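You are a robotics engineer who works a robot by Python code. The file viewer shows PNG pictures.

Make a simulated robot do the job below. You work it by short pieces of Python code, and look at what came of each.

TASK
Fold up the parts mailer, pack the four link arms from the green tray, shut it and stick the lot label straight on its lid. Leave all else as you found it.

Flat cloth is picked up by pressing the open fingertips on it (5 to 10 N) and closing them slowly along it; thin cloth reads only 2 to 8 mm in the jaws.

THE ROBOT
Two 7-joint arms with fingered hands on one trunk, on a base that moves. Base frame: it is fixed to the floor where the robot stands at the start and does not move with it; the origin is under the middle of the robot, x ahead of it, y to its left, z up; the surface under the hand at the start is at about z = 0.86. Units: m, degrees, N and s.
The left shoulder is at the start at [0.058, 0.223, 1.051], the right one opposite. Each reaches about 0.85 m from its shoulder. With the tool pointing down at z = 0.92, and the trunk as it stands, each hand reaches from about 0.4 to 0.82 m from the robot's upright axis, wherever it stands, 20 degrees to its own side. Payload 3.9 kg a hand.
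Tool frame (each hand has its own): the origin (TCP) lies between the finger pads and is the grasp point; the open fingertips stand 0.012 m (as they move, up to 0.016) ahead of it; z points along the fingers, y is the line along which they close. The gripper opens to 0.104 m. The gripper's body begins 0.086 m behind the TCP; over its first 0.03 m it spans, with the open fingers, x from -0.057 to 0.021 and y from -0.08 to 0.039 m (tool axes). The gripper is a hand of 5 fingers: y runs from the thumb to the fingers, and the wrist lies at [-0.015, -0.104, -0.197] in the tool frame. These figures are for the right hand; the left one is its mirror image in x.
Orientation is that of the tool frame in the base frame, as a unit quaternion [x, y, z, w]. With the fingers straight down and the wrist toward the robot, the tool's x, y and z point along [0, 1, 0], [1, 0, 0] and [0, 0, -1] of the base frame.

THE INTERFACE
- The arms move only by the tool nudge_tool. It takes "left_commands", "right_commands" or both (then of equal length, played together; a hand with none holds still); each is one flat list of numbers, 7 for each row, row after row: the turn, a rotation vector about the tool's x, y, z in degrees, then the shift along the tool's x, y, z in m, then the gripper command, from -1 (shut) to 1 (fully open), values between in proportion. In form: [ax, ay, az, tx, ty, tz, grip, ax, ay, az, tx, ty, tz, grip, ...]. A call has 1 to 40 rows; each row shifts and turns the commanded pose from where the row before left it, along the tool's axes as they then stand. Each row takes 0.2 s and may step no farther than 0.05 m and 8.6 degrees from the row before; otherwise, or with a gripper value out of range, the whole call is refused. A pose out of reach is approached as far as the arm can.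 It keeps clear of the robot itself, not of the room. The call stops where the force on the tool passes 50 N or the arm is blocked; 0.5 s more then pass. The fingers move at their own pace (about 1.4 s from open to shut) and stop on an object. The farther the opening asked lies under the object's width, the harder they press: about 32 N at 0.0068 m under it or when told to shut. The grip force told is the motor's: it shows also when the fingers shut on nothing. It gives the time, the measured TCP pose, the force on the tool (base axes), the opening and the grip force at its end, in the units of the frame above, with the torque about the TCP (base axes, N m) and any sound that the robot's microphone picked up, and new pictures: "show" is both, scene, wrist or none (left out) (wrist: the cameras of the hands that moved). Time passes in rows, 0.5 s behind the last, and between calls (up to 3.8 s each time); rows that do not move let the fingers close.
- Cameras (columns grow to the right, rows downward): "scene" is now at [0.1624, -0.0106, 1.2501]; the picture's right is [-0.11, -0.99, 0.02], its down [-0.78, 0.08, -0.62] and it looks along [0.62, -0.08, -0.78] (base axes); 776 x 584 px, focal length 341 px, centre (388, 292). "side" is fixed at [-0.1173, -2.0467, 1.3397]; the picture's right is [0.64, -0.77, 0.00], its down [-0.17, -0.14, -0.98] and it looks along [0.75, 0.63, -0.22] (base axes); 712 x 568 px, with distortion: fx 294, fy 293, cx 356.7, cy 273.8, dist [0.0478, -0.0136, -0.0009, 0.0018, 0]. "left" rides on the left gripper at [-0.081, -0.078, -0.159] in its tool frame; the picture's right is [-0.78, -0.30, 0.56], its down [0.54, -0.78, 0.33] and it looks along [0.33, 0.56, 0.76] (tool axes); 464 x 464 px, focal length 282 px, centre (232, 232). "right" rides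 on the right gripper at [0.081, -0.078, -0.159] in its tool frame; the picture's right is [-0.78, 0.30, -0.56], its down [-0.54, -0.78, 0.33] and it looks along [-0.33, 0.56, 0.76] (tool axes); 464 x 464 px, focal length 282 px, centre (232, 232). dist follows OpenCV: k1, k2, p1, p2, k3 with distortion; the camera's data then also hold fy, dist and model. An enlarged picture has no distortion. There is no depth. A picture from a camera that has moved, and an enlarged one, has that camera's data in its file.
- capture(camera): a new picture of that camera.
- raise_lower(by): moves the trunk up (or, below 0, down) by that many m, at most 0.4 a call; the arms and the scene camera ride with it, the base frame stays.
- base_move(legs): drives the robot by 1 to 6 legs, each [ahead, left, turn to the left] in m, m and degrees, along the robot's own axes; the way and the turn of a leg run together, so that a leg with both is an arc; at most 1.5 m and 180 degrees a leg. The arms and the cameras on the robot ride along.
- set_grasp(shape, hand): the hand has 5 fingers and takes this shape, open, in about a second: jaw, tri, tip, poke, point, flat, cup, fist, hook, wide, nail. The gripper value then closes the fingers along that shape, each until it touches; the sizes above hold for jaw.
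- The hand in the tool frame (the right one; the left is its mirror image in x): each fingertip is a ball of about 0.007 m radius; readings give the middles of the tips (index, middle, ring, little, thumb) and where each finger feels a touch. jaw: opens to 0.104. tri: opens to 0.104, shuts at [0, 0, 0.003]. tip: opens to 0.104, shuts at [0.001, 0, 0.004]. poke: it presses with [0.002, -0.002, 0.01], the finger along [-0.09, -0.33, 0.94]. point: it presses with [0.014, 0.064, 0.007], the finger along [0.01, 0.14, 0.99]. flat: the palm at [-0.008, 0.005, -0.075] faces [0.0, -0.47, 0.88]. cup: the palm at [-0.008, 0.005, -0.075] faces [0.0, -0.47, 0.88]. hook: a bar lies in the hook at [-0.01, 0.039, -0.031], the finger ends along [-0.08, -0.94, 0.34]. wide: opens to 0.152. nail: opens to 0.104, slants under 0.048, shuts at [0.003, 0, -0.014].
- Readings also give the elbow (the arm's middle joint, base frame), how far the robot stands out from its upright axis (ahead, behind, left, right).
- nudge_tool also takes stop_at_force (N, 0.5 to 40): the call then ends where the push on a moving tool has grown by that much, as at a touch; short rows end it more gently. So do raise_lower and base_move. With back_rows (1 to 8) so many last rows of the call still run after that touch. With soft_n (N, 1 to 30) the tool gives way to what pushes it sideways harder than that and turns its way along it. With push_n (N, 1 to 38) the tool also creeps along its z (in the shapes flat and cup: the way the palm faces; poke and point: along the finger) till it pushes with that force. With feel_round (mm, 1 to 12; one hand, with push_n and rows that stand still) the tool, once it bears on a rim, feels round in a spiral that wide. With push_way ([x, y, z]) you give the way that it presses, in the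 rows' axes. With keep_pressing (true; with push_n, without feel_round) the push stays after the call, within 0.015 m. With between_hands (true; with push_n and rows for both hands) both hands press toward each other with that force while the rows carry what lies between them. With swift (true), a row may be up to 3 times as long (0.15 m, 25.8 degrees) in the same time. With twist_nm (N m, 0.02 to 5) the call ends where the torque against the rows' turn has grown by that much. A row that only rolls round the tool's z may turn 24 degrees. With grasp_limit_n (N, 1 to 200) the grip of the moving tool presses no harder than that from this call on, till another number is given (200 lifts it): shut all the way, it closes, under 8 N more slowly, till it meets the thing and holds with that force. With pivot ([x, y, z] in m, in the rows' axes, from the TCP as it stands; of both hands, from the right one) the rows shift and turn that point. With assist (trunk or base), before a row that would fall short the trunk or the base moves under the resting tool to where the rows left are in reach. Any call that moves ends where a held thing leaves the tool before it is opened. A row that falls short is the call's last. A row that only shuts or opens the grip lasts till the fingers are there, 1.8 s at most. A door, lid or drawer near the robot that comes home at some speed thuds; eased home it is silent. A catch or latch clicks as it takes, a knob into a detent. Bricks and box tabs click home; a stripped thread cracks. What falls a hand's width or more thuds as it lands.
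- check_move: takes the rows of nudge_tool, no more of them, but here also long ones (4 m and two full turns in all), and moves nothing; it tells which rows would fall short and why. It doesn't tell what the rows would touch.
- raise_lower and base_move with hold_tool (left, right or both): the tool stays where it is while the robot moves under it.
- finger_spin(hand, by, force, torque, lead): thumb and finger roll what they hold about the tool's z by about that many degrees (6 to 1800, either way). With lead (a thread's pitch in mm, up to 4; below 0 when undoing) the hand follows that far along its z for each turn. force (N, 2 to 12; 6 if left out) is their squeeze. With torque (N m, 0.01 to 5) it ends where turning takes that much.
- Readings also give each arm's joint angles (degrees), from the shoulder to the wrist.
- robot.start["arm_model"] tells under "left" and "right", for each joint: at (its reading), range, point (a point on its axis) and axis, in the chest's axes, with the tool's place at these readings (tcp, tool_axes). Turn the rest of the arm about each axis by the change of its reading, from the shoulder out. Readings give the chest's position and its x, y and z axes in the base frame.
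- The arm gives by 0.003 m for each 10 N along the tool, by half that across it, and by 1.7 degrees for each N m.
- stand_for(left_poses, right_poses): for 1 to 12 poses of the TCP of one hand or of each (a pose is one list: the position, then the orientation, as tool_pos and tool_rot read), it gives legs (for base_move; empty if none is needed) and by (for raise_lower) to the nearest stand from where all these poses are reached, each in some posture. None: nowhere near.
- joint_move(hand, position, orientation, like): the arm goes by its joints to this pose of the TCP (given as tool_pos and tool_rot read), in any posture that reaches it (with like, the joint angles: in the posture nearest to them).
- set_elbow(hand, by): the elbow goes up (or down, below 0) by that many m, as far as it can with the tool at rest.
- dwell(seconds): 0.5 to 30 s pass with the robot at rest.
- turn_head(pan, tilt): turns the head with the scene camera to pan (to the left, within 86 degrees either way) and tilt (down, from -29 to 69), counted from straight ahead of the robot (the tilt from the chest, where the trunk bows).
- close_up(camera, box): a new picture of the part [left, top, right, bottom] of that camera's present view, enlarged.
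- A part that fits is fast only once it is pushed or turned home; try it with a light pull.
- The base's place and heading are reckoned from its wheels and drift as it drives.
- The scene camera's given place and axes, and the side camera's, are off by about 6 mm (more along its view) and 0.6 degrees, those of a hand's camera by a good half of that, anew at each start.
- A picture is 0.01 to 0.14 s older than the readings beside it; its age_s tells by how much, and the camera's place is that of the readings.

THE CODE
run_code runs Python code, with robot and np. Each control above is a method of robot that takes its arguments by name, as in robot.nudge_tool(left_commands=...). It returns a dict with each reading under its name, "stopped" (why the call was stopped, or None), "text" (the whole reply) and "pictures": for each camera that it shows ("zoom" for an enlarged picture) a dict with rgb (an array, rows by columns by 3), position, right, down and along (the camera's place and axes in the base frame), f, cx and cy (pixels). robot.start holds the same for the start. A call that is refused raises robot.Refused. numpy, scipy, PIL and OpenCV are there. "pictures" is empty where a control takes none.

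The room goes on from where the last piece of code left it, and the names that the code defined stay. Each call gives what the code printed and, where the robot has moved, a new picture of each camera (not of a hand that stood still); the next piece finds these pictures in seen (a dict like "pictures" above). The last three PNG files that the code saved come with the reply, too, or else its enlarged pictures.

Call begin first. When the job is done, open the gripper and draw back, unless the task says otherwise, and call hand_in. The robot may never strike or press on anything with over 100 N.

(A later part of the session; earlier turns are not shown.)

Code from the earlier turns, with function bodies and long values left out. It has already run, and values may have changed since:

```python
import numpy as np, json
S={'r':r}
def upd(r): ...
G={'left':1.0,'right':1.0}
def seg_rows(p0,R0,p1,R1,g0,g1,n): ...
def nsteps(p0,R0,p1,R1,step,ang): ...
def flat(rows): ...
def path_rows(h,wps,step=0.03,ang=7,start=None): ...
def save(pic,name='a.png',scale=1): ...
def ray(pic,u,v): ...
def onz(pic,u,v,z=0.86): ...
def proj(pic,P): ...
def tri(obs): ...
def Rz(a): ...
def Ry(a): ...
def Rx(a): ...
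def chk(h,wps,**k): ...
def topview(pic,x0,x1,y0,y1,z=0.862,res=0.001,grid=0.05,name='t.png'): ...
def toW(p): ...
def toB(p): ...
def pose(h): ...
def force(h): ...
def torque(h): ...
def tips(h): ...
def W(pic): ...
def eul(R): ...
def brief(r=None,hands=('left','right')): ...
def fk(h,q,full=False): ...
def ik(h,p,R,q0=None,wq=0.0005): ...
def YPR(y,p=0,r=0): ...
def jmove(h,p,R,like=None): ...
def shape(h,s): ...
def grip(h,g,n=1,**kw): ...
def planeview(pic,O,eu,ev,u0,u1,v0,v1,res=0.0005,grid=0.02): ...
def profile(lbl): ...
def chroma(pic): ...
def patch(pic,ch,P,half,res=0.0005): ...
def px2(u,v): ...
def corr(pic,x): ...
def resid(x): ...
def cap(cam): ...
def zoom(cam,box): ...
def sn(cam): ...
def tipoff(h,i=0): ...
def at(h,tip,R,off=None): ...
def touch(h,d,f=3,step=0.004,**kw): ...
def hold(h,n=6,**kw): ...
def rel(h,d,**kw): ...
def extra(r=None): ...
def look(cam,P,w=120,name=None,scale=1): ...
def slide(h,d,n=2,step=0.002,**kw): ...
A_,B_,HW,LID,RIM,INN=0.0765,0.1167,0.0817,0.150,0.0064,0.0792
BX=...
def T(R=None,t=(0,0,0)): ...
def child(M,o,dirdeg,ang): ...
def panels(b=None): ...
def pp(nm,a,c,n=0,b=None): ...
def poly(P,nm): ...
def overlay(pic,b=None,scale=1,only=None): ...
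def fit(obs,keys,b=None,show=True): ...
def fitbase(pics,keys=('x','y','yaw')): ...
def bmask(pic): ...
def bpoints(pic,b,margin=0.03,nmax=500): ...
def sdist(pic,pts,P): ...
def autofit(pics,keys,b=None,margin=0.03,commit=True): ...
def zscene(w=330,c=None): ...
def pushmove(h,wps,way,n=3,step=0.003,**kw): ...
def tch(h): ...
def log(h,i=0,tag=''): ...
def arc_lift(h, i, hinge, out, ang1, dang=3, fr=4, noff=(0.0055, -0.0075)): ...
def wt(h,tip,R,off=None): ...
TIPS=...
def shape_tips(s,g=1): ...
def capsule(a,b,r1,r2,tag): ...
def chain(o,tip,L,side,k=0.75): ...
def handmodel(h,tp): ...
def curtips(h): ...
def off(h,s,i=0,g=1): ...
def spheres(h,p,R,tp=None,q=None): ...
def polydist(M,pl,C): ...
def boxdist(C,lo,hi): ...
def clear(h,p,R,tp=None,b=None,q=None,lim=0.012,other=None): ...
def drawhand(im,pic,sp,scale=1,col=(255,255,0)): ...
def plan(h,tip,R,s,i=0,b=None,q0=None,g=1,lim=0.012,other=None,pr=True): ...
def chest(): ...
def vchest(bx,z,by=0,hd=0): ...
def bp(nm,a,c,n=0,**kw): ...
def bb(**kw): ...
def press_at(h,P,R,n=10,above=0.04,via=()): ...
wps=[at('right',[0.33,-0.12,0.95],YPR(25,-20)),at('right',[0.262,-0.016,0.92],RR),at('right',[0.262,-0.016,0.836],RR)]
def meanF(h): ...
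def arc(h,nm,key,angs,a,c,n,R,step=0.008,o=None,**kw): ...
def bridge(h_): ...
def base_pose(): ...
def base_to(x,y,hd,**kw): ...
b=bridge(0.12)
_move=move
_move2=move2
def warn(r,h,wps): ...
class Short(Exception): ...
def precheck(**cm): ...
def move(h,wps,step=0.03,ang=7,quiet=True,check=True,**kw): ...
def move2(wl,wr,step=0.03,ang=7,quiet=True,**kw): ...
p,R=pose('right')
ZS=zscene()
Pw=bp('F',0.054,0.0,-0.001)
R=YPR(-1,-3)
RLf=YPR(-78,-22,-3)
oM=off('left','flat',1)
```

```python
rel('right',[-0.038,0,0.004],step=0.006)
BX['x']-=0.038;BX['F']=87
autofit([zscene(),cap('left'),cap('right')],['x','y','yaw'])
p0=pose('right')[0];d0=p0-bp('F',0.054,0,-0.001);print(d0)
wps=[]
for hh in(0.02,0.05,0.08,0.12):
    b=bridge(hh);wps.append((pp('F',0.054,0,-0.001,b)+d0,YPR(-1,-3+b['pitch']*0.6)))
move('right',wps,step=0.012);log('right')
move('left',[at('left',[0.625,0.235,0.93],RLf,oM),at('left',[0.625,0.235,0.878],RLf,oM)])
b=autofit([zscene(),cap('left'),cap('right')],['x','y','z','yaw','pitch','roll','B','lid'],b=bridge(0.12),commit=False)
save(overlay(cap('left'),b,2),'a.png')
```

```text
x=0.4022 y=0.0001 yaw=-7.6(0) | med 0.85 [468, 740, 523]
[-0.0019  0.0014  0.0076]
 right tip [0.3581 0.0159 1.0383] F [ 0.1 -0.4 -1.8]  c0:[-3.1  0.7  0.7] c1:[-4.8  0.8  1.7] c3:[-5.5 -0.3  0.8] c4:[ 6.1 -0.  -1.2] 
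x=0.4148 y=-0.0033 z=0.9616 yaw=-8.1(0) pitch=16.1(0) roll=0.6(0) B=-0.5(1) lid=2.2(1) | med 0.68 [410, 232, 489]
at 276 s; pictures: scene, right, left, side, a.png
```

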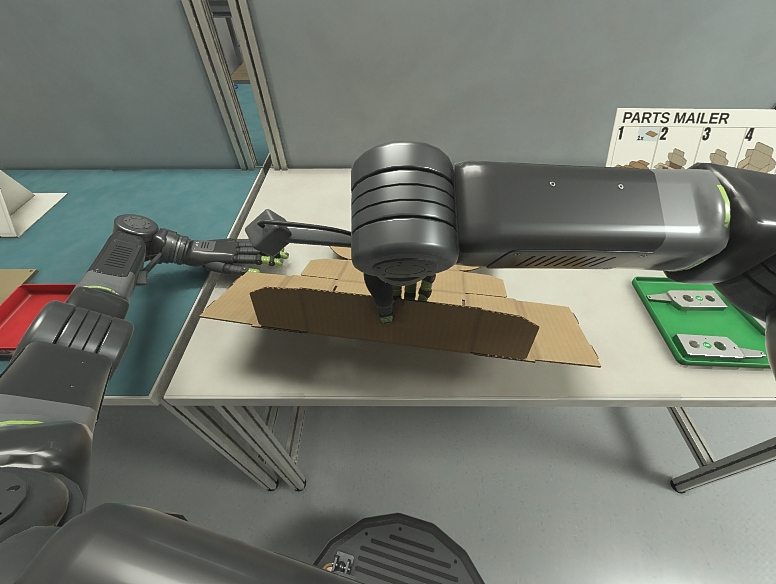

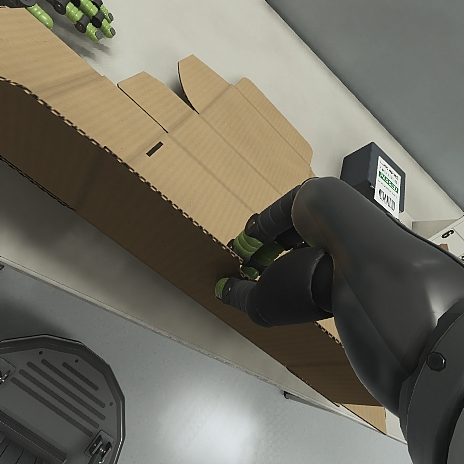

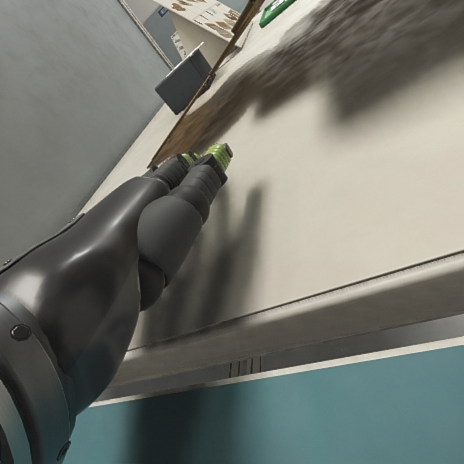

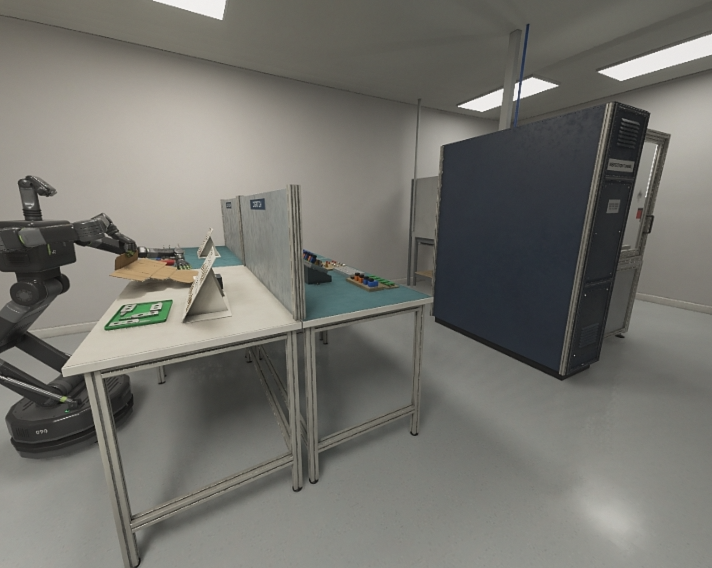

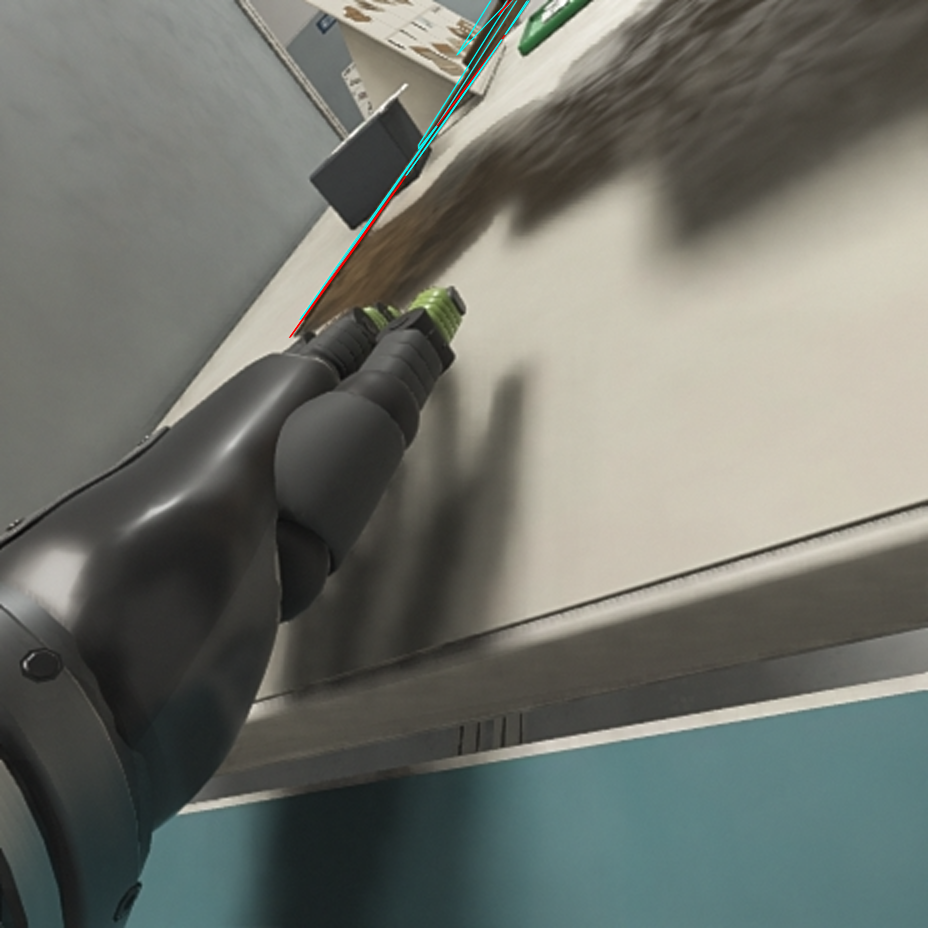

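```python
p,R=pose('right')
move('right',[(p,Rz(8)@R)],ang=2)
b['yaw']=0;b['y']=0.008
b=autofit([zscene(),cap('left'),cap('right')],['x','y','z','yaw','pitch','roll'],b=b,commit=False);BB=b
print(poly(panels(b),'wL'))
for y in(0.2,0.16,0.13,0.11): plan('left',[0.622,y,0.872],RLf,'flat',1,b=b)
save(overlay(cap('right'),b,2),'a.png')
```

```text
x=0.4198 y=0.0027 z=0.9568 yaw=-8.6(0) pitch=15.3(0) roll=-2.5(0) | med 0.87 [544, 272, 482]
[[0.5869 0.084  0.9093]
 [0.59   0.0957 0.9085]
 [0.5994 0.1104 0.906 ]
 [0.6172 0.1249 0.9015]
 [0.6573 0.1454 0.8915]
 [0.7082 0.1378 0.879 ]
 [0.7224 0.0637 0.876 ]]
left [0.622 0.2   0.872] [-78. -22.  -3.] [ 43  46 -17  41 105 -87 -92]  {'table': 'm3:5 l3:5 r3:6'}
left [0.622 0.16  0.872] [-78. -22.  -3.] [ 40  44 -17  49 105 -83 -86]  {'table': 'm3:5 l3:5 r3:6'}
left [0.622 0.13  0.872] [-78. -22.  -3.] [ 38  43 -18  54 104 -80 -83]  {'wL': 'r3:12', 'table': 'm3:5 l3:5 r3:6'}
left [0.622 0.11  0.872] [-78. -22.  -3.] [ 38  42 -18  56 103 -78 -80]  {'eBL': 'i1:10 i2:11', 'wL': 'r2:5 r3:7 m2:10', 'table': 'm3:5 l3:5 r3:6'}
at 277 s; pictures: scene, right, side, a.png
```

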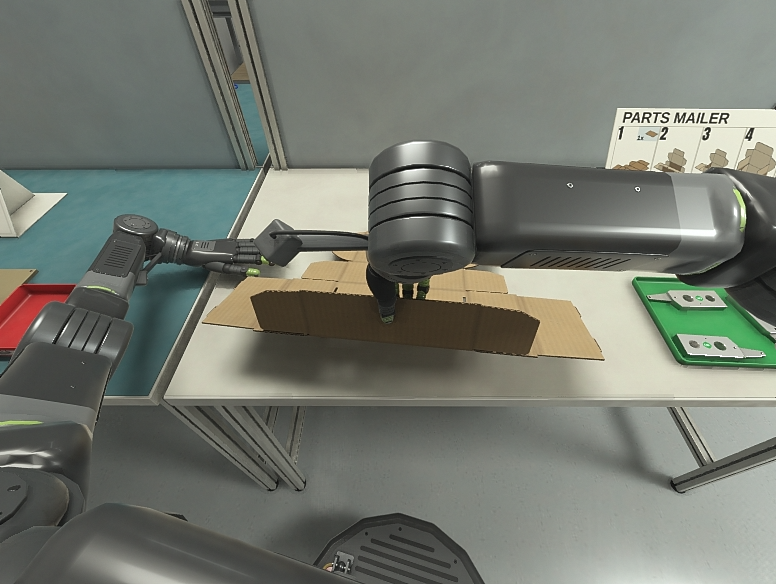

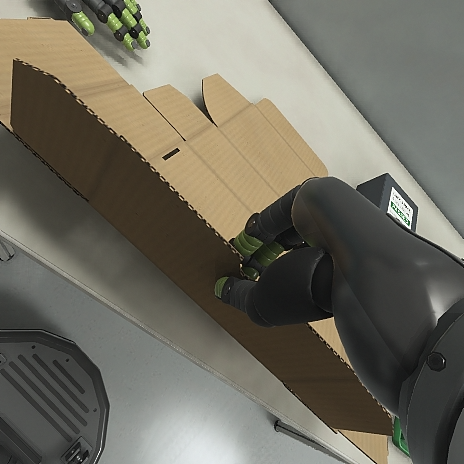

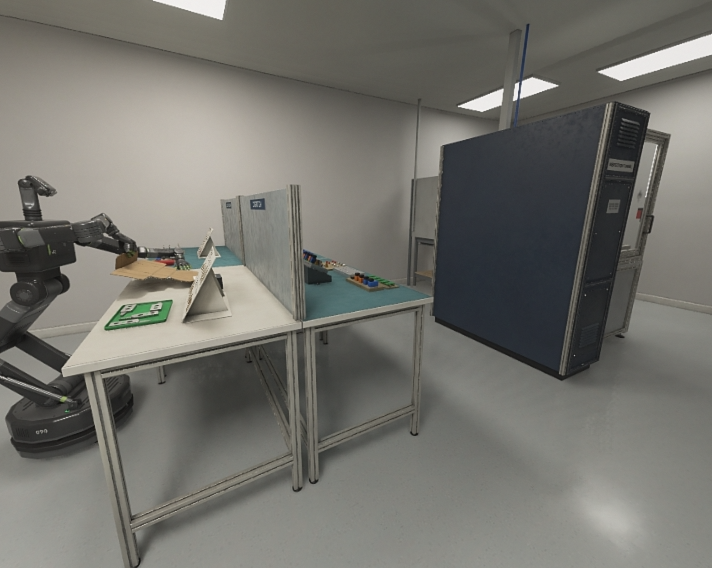

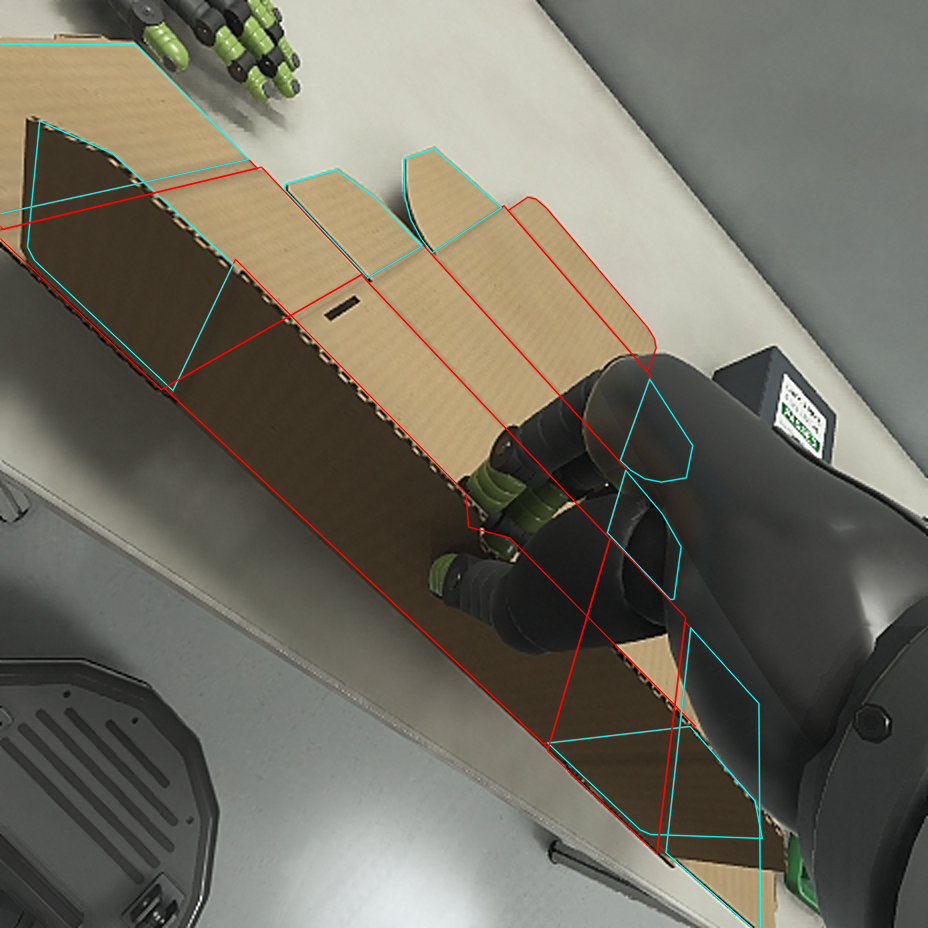

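```python
p,R=pose('right');move('right',[(p,Rz(-6)@R)],ang=3)
RLf=YPR(-84,-22,-2)
move('left',[at('left',[0.63,0.16,0.8715],RLf,oM),at('left',[0.63,0.098,0.8715],RLf,oM)],step=0.012);log('left',1)
p,R=pose('right')
ca,sa=np.cos(np.radians(-8.5)),np.sin(np.radians(-8.5))
p1=pp('F',0.054,0,-0.001,bridge(0.12));wps=[]
for hh in(0.08,0.05,0.02,0.0):
    b=bridge(hh);d=pp('F',0.054,0,-0.001,b)-p1;wps.append((p+d+[0,0,-0.002*(hh==0)],YPR(1,-3+b['pitch']*0.6)))
move('right',wps,step=0.01);log('right');log('left',1)
BX.update(yaw=-8.5,B=5,lid=5)
autofit([zscene(),cap('right')],['x','y','z','yaw','pitch','roll','B','lid','wL','eBL'])
save(overlay(cap('right'),None,2),'a.png')
```

```text
left tip [0.6323 0.0946 0.88  ] F [-0.1  0.3  0.6]  
 right tip [0.327  0.0188 0.9182] F [-0.8  0.   0.7]  c0:[-4.7  0.8  0.5] c1:[-4.8  1.  -0.7] c4:[ 5.3 -0.7 -0. ] 
 left tip [0.6318 0.096  0.8801] F [ 0.3  0.1 -1.2]  c4:[-4.5 -1.5  5.9] 
x=0.3982 y=-0.0025 z=0.8765 yaw=-8.2(0) pitch=-4.6(1) roll=2.0(0) B=0.4(1) lid=15.3(1) wL=-14.5(2) eBL=4.5(1) | med 0.64 [361, 405]
at 285 s; pictures: scene, right, left, side, a.png
```

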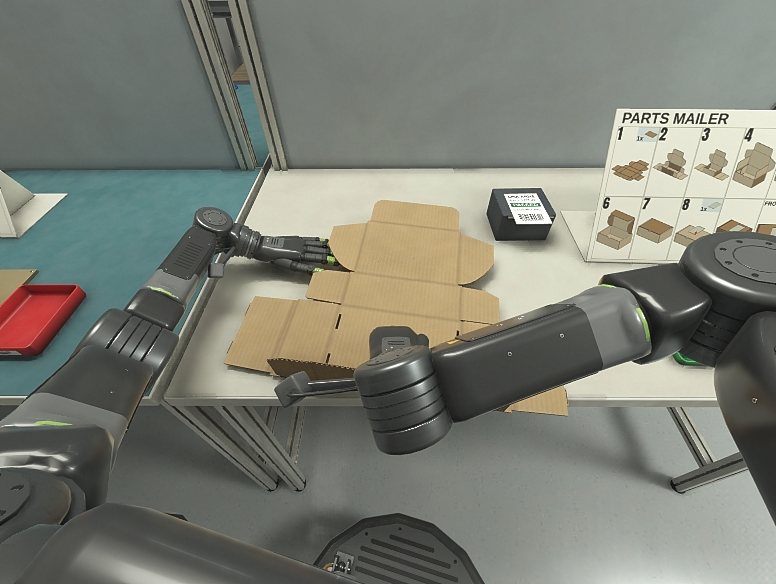

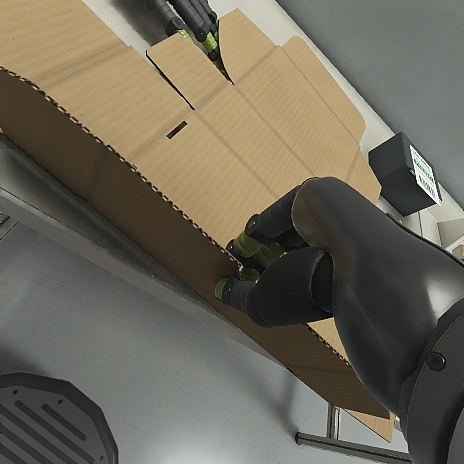

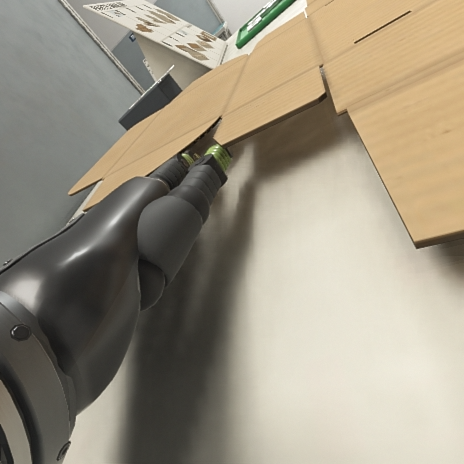

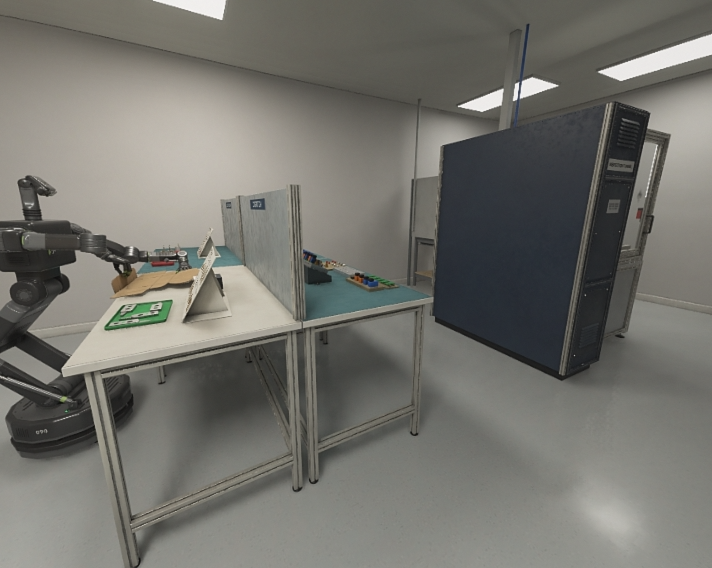

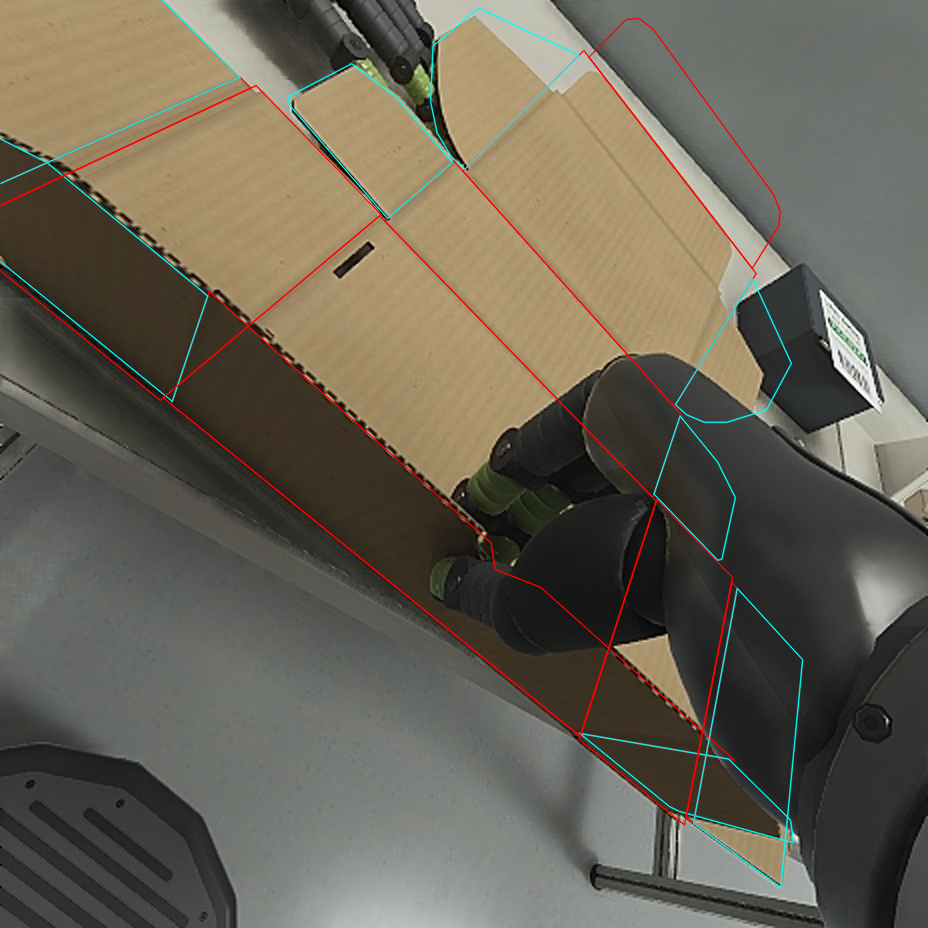

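```python
print(S['r']['left_fingertips'])
TIPS['flat']=curtips('left').tolist();oM=off('left','flat',1)
grip('right',1,grasp_limit_n=200)
BX.update(z=0.862,pitch=0,roll=0,B=8,lid=0,wL=5,eBL=5,x=0.399)
R=YPR(-5,2);o=off('right','jaw',1)
P=bp('base',-0.010,0.0,0.007)
plan('right',P,R,'jaw',1)
move('right',[at('right',P+[0,0,0.03],R,o)],step=0.01)
touch('right',[0,0,-0.04],4);log('right',1)
hold('right',16)
autofit([zscene(),cap('right')],['x','y','yaw','B','wL','eBL'])
save(overlay(cap('right'),None,2),'a.png');print(tch('left'))
```

```text
[[-0.0108, 0.096, -0.0253], [0.0106, 0.106, -0.0189], [0.0329, 0.0968, -0.0231], [0.0549, 0.0759, -0.0361], [-0.0403, 0.0573, -0.0466]]
right [ 0.389 -0.001  0.869] [-5.  2.  0.] [  84    1 -103  115   43  -92  108]  {'base': 'm3:0 i3:1 r3:5', 'F': 't1:8 palm:11', 'table': 'm3:2 i3:3 r3:7'}
 right tip [ 0.3917 -0.0017  0.8761] F [0.1 0.9 0.5]  c1:[ 2.4  3.1 -7.6] stopped in row 8 (right hand): the force on the tool changed
t 294.1 stopped: None
  right p [0.3323 0.0146 0.8756] ypr [-5.4  0.7 -0.1] F [-0.6 -1.   7.5] T [-0.12 -0.51 -0.08] w 0.0988 ff 0.1 J [  83    1 -103  116   42  -94  109]
  > left_mean force: [-0.34, 0.08, -2.16]
  > left_touch: [[-0.0119, 0.0914, -0.0411], [0.0081, 0.0863, -0.0516], -, -, [-0.0507, 0.063, -0.0472]]
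  > right_mean force: [-0.83, -0.24, 6.43]
  > right_still pressing with: 16
  > right_touch: [-, [-0.0099, 0.0625, 0.011], -, -, -]
x=0.4012 y=-0.0029 yaw=-9.5(0) B=13.3(0) wL=10.4(1) eBL=20.0(1) | med 0.66 [459, 413]
[[-0.0119, 0.0914, -0.0411], [0.0081, 0.0863, -0.0516], None, None, [-0.0507, 0.063, -0.0472]]
at 294 s; pictures: scene, right, side, a.png
```

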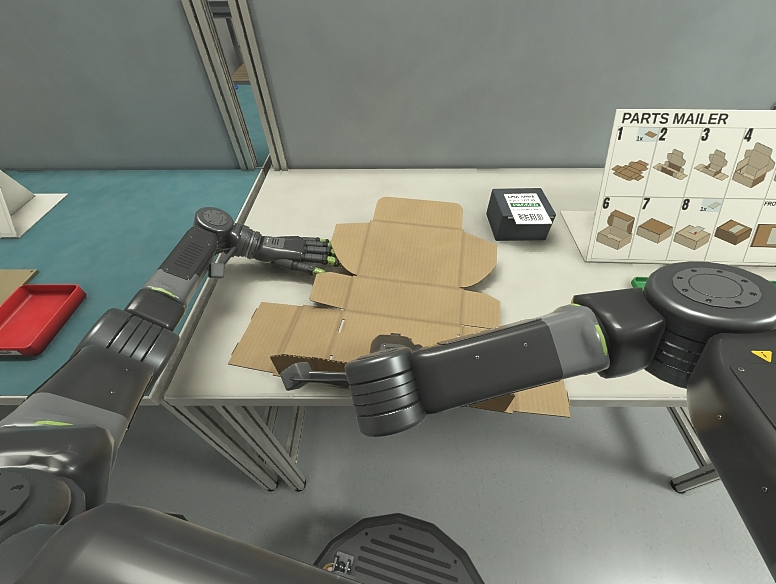

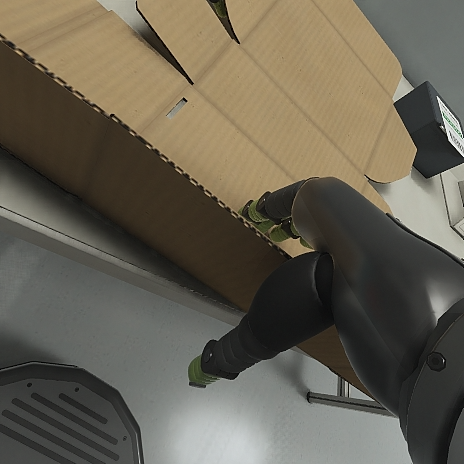

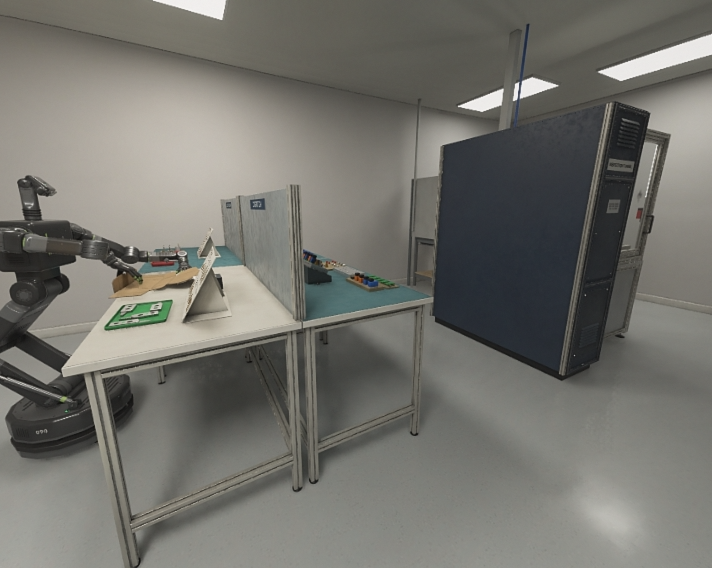

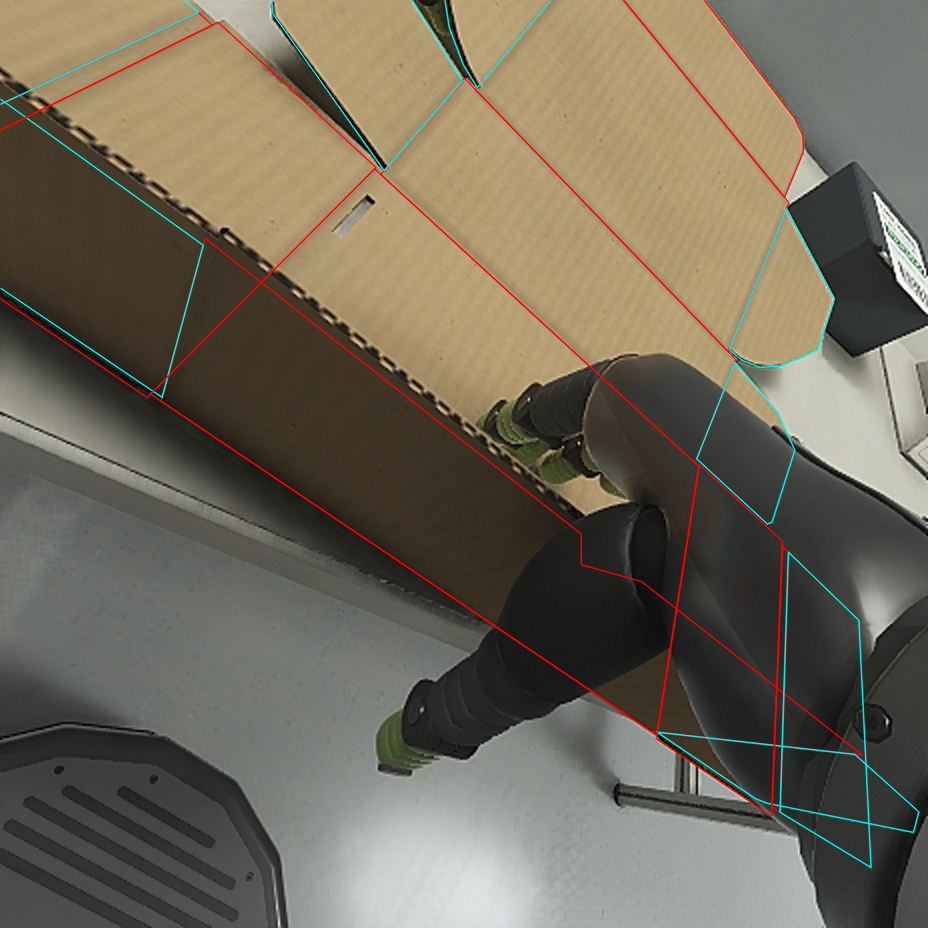

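```python
hold('right',18)
def loc(nm,P,b=None): return (np.linalg.inv(panels(b)[nm][0])@np.r_[P,1])[:3]
print(loc('lid',tips('left')[1]),loc('lid',tips('left')[4]),loc('base',tips('right')[1]))
def Rb(): return Rz(BX['yaw'])
def Rback(B): return Rb()@Ry(-np.clip((B-13)*0.85,0,58))@YPR(-76,-22,-2)
q=None
for B,c,n in((20,0.13,-0.024),(30,0.122,-0.018),(45,0.115,-0.014),(60,0.11,-0.013),(90,0.11,-0.013),(110,0.11,-0.013),(126,0.11,-0.013)):
    q=plan('left',bp('lid',0.062,c,n,B=B),Rback(B),'flat',1,b=bb(B=B,wL=15),q0=q,other=spheres('right',*pose('right'))[:2])
print(clear('right',*pose('right'),b=bb(B=126,lid=15)))
for B,c,n in((20,0.13,-0.024),(30,0.122,-0.018),(45,0.115,-0.014),(60,0.11,-0.013)):
    move('left',[at('left',bp('lid',0.062,c,n,B=B),Rback(B),oM)],step=0.008,ang=4);log('left',1,B);log('right',1)
BX.update(B=60,lid=3)
autofit([zscene(400),cap('right'),cap('left')],['x','y','yaw','B','lid','wL','eBL'])
save(overlay(zscene(400)),'a.png')
```

```text
t 295.6 stopped: None
  right p [0.3346 0.0135 0.8741] ypr [-5.5 -0.5 -0.3] F [-1.9 -1.8 16.8] T [-0.31 -1.07 -0.16] w 0.0984 ff 0.1 J [  83    0 -104  116   40  -94  109]
  > left_mean force: [0.44, 0.6, -2.51]
  > left_touch: [-, [0.0086, 0.0875, -0.0507], -, -, [-0.0477, 0.0628, -0.048]]
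  > right_mean force: [-2.78, -0.43, 15.97]
  > right_still pressing with: 18
  > right_touch: [-, [-0.0086, 0.0623, 0.0108], -, -, -]
[ 0.053   0.1336 -0.0106] [-0.0069  0.1755  0.0103] [-0.0096 -0.0013  0.0089]
left [0.639 0.089 0.889] [-87.9 -23.3   4.3] [ 50  36 -23  40 101 -82 -95]  {'wL': 'i2:4 i1:5 i3:8'}
left [0.628 0.083 0.918] [-91.6 -24.8  13.5] [ 43  39 -19  55 103 -77 -94]  {'eBL': 't3:6', 'wL': 'i1:-5 i2:-5 i3:-1'}
left [0.606 0.08  0.954] [-97.7 -25.8  27.5] [ 33  42 -12  70 105 -70 -98]  {'eBL': 't3:3', 'lid': 'm3:8 i3:8', 'wL': 'i2:-9 i3:-7 i1:-6'}
left [0.577 0.079 0.98 ] [-103.8  -25.5   41.7] [  24   43   -4   82  107  -64 -105]  {'eBL': 't3:4', 'lid': 'i3:3 m3:5 m2:12', 'wL': 'i3:-7 i2:-7 i1:-4'}
left [0.508 0.091 1.006] [-111.9  -22.9   61.3] [   7   39   11   98  109  -61 -119]  {'lid': 'i3:3 m3:5 m2:12', 'wL': 'i3:-8 m1:-4 i2:-3'}
left [0.458 0.099 1.001] [-111.9  -22.9   61.3] [  -4   38   19  108  110  -61 -118]  {'lid': 'm3:5 i3:6 m2:12', 'wL': 'm1:-3 i3:-3 m2:0'}
left [0.422 0.105 0.986] [-111.9  -22.9   61.3] [ -12   35   23  112  111  -62 -121]  {'lid': 'm3:5 i3:7 m2:12', 'wL': 'i1:-1 i3:0 m1:0', 'table': 'cam:10'}
{'base': 'm3:2 i3:3 r3:6', 'F': 'palm:9 t1:9', 'lid': 'palm:8 wrist:10 m1:11', 'tuck': 'wrist:-14 cam:0', 'table': 'm3:4 i3:5 r3:8'}
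20 left tip [0.6402 0.0885 0.8916] F [-0.3  1.2 -1.8]  c1:[-5.3 31.6 15.9] 
 right tip [ 0.3913 -0.0031  0.871 ] F [-3.7 -2.  18.1]  c1:[ 4.7  1.2 -7.2] 
30 left tip [0.6291 0.0834 0.9195] F [ 1.4  2.3 -1.6]  c1:[-6.7 13.4 11.4] 
 right tip [ 0.3933 -0.0033  0.8708] F [-3.8 -1.8 18.3]  c1:[ 1.5  1.6 -6.7] 
45 left tip [0.6051 0.0798 0.9535] F [ 2.3  3.9 -3.3]  c0:[-6.1 -2.2  3.7] 
 right tip [ 0.3931 -0.0034  0.8709] F [-3.6 -2.8 17.5]  c1:[ 3.   1.7 -6.4] 
60 left tip [0.5778 0.0807 0.982 ] F [ 2.5  1.6 -2.5]  c0:[-8.1  0.6  3.3] 
 right tip [ 0.3934 -0.0036  0.8707] F [-1.6 -1.9 18. ]  c1:[ 2.1  1.1 -6.7] 
x=0.4018 y=-0.0035 yaw=-10.1(0) B=60.1(0) lid=6.3(0) wL=25.2(0) eBL=2.4(0) | med 0.64 [567, 188, 571]
at 302 s; pictures: scene, left, side, a.png
```

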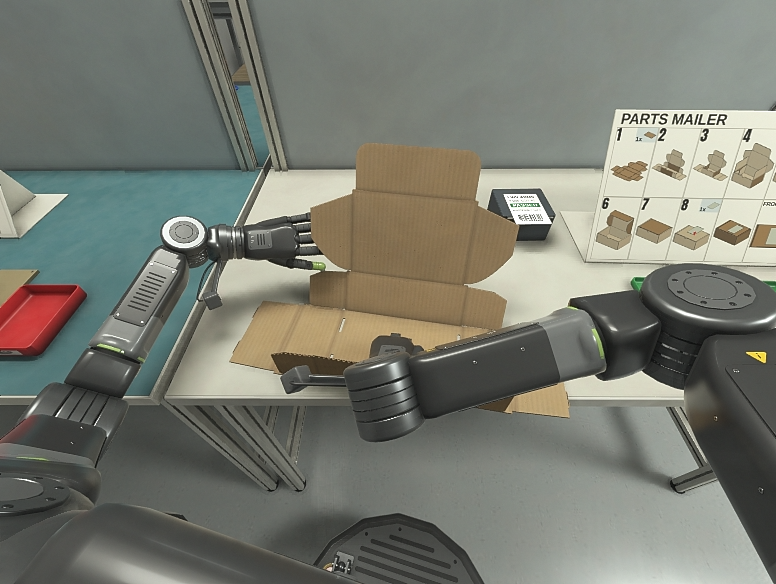

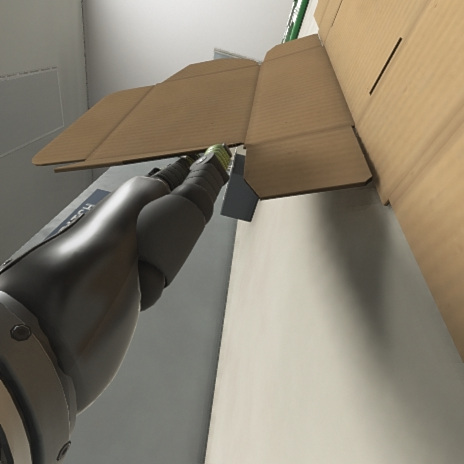

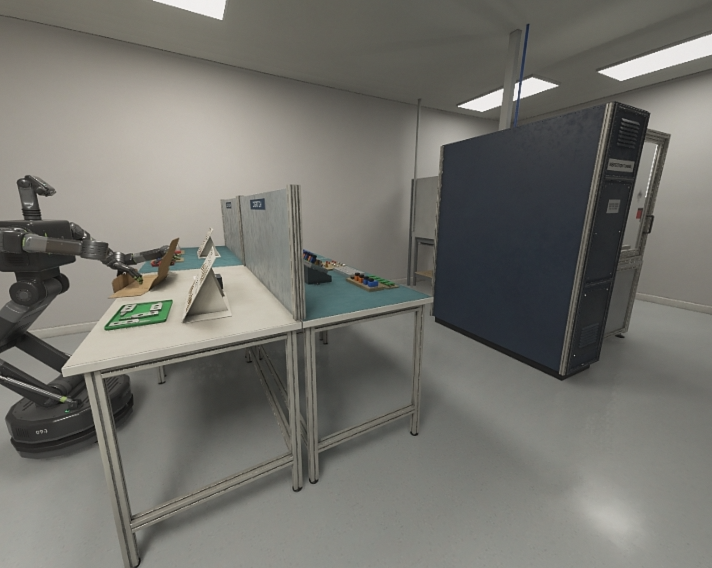

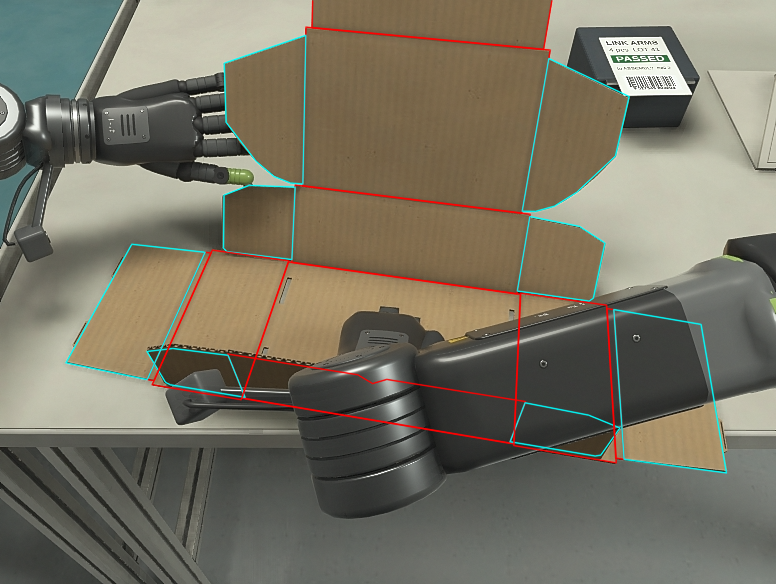

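```python
def Rback(B): return Rb()@Ry(-np.clip((B-13)*0.85,0,48))@YPR(-76,-22,-2)
BX['lid']=5
for B in(75,90,105,115,123):
    move('left',[at('left',bp('lid',0.058,0.11,-0.012,B=B),Rback(B),oM)],step=0.01,ang=4);log('left',1,B)
log('right',1)
BX['B']=123
autofit([zscene(400),cap('right'),cap('left')],['x','y','yaw','B','lid','wL'])
z=zoom('side',[100,215,230,320]);save(z,'b.png')
move('left',[at('left',bp('lid',0.058,0.11,-0.014,B=B),Rback(B),oM) for B in(110,95,80,68)],step=0.012,ang=4);log('left',1)
BX['B']=90
autofit([zscene(400),cap('right'),cap('left')],['x','y','yaw','B','lid','wL','eBL'])
save(overlay(zscene(450)),'a.png')
```

```text
75 left tip [0.5381 0.0836 0.9975] F [2.4 0.2 0. ]  c0:[-12.1  13.9   2.6] 
90 left tip [0.5033 0.0913 1.0034] F [1.5 0.  1.3]  c0:[-13.5  13.2   0.4] 
105 left tip [0.4673 0.0962 0.9992] F [2.8 0.3 1.5]  c0:[-6.6 -0.6 -2.7] 
115 left tip [0.4443 0.102  0.9923] F [1.9 0.6 0.7]  c0:[-3.9 -0.6 -3.9] 
123 left tip [0.4286 0.105  0.9861] F [ 3.1 -0.1  2.9]  c0:[-4.9 -4.9 -2. ] 
 right tip [ 0.3927 -0.0025  0.871 ] F [ 0.5 -2.6 17. ]  c1:[ 3.2  2.5 -7.7] 
x=0.4020 y=-0.0055 yaw=-10.1(0) B=121.1(1) lid=9.4(1) wL=29.3(0) | med 1.53 [259, 246, 608]
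 left tip [0.5535 0.0775 0.9891] F [ 0.2 -0.   0.1]  
x=0.4030 y=-0.0032 yaw=-9.8(0) B=88.2(0) lid=9.8(1) wL=7.9(1) eBL=-0.2(0) | med 1.4 [518, 321, 570]
at 311 s; pictures: scene, right, left, side, b.png, a.png
```

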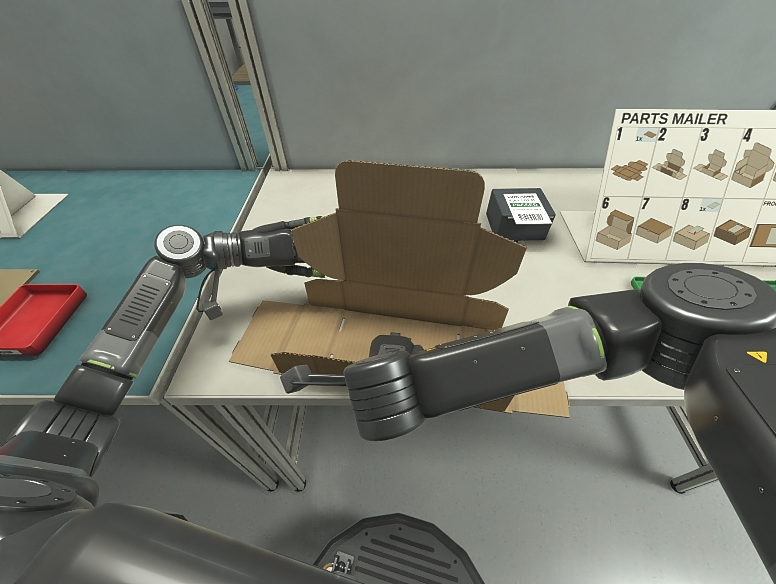

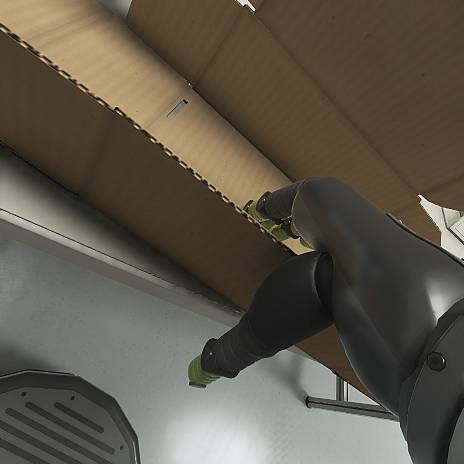

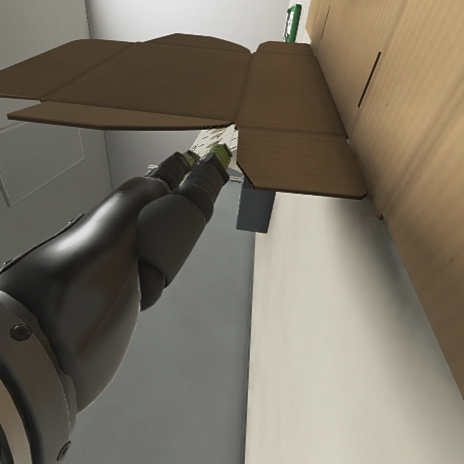

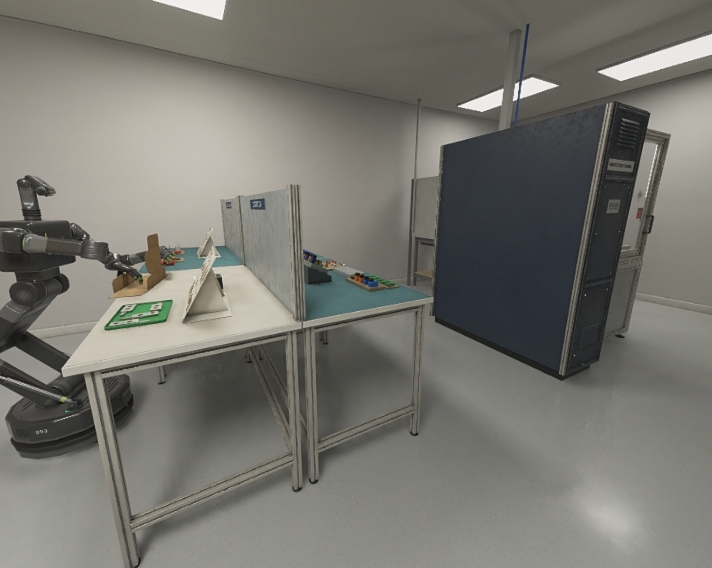

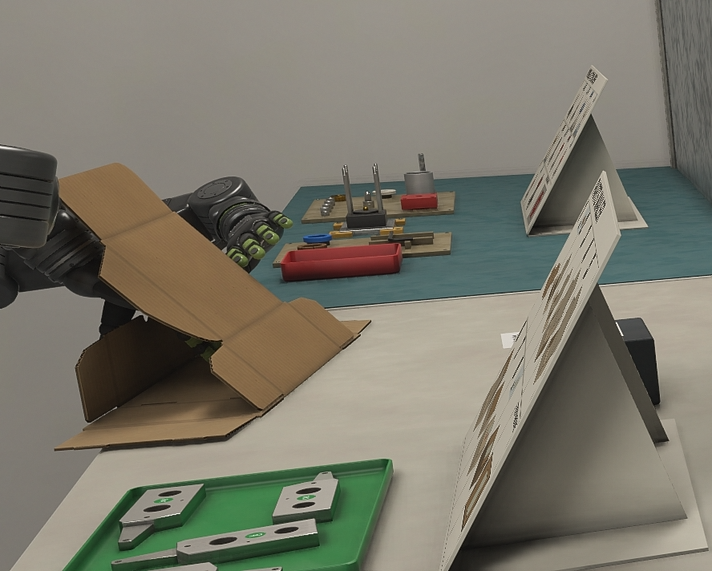

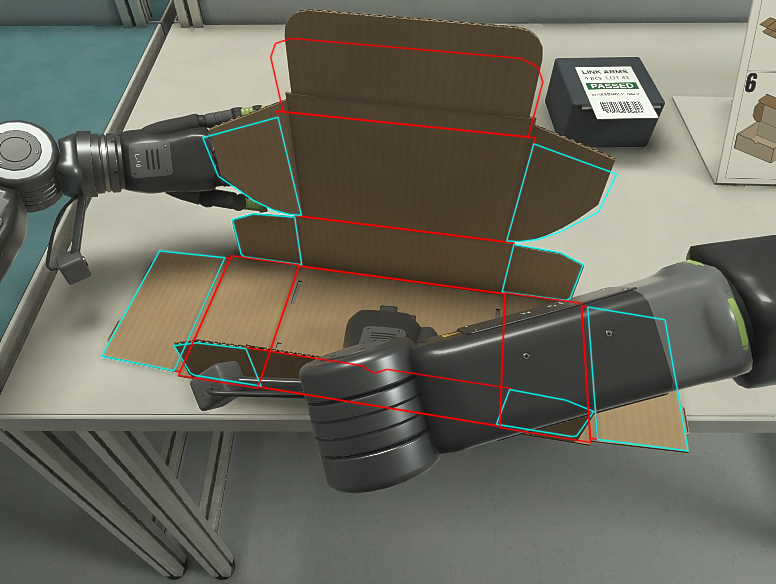

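```python
BX.update(lid=0,wL=5,B=88)
autofit([zscene(450),cap('right'),cap('left')],['B','lid','wL','tuck'])
BX['lid']=3
def Rback2(B): return Rb()@Ry(-35)@YPR(-76,-22,-2)
for B in(80,100,120,129): plan('left',bp('lid',0.035,0.105,-0.014,B=B),Rback2(B),'flat',1,b=bb(B=B,wL=20),other=spheres('right',*pose('right'))[:2])
move('left',[at('left',bp('lid',0.035,0.105,-0.016,B=B),Rback2(B),oM) for B in(78,90,105,118,126)],step=0.01,ang=4);log('left',1)
BX['B']=126
autofit([zscene(400),cap('right'),cap('left')],['B','lid','wL','eBL'])
z=zoom('side',[100,215,230,320]);save(z,'b.png')
save(overlay(cap('left'),None,2),'a.png')
```

```text
B=87.2(0) lid=0.6(0) wL=15.7(0) tuck=0.0(0) | med 0.74 [443, 173, 749]
left [0.528 0.082 0.975] [-101.8  -25.8   36.2] [ 14  49  -3  93 110 -61 -98]  {'lid': 'i3:1 m3:4 m2:7', 'wL': 'i3:-4 i1:-2 i2:-2'}
left [0.488 0.089 0.98 ] [-101.8  -25.8   36.2] [  3  50   4 102 111 -59 -96]  {'lid': 'i3:3 m3:5 m2:8', 'wL': 'i1:-5 i2:-2 i3:-1'}
left [0.449 0.095 0.97 ] [-101.8  -25.8   36.2] [ -7  49  12 108 110 -59 -97]  {'lid': 'i3:4 m3:5 m2:9', 'wL': 'i1:-9 i2:-7 i3:-3'}
left [0.433 0.098 0.961] [-101.8  -25.8   36.2] [-12  48  14 110 111 -58 -99]  {'lid': 'i3:4 m3:5 m2:9', 'wL': 'i2:-9 i1:-8 i3:-5'}
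 left tip [0.4407 0.0974 0.9675] F [3.6 0.5 4.5]  c0:[-4.2 -1.5 -2.9] 
B=121.0(1) lid=9.8(1) wL=28.8(1) eBL=7.4(1) | med 1.7 [281, 192, 589]
at 315 s; pictures: scene, left, side, b.png, a.png
```

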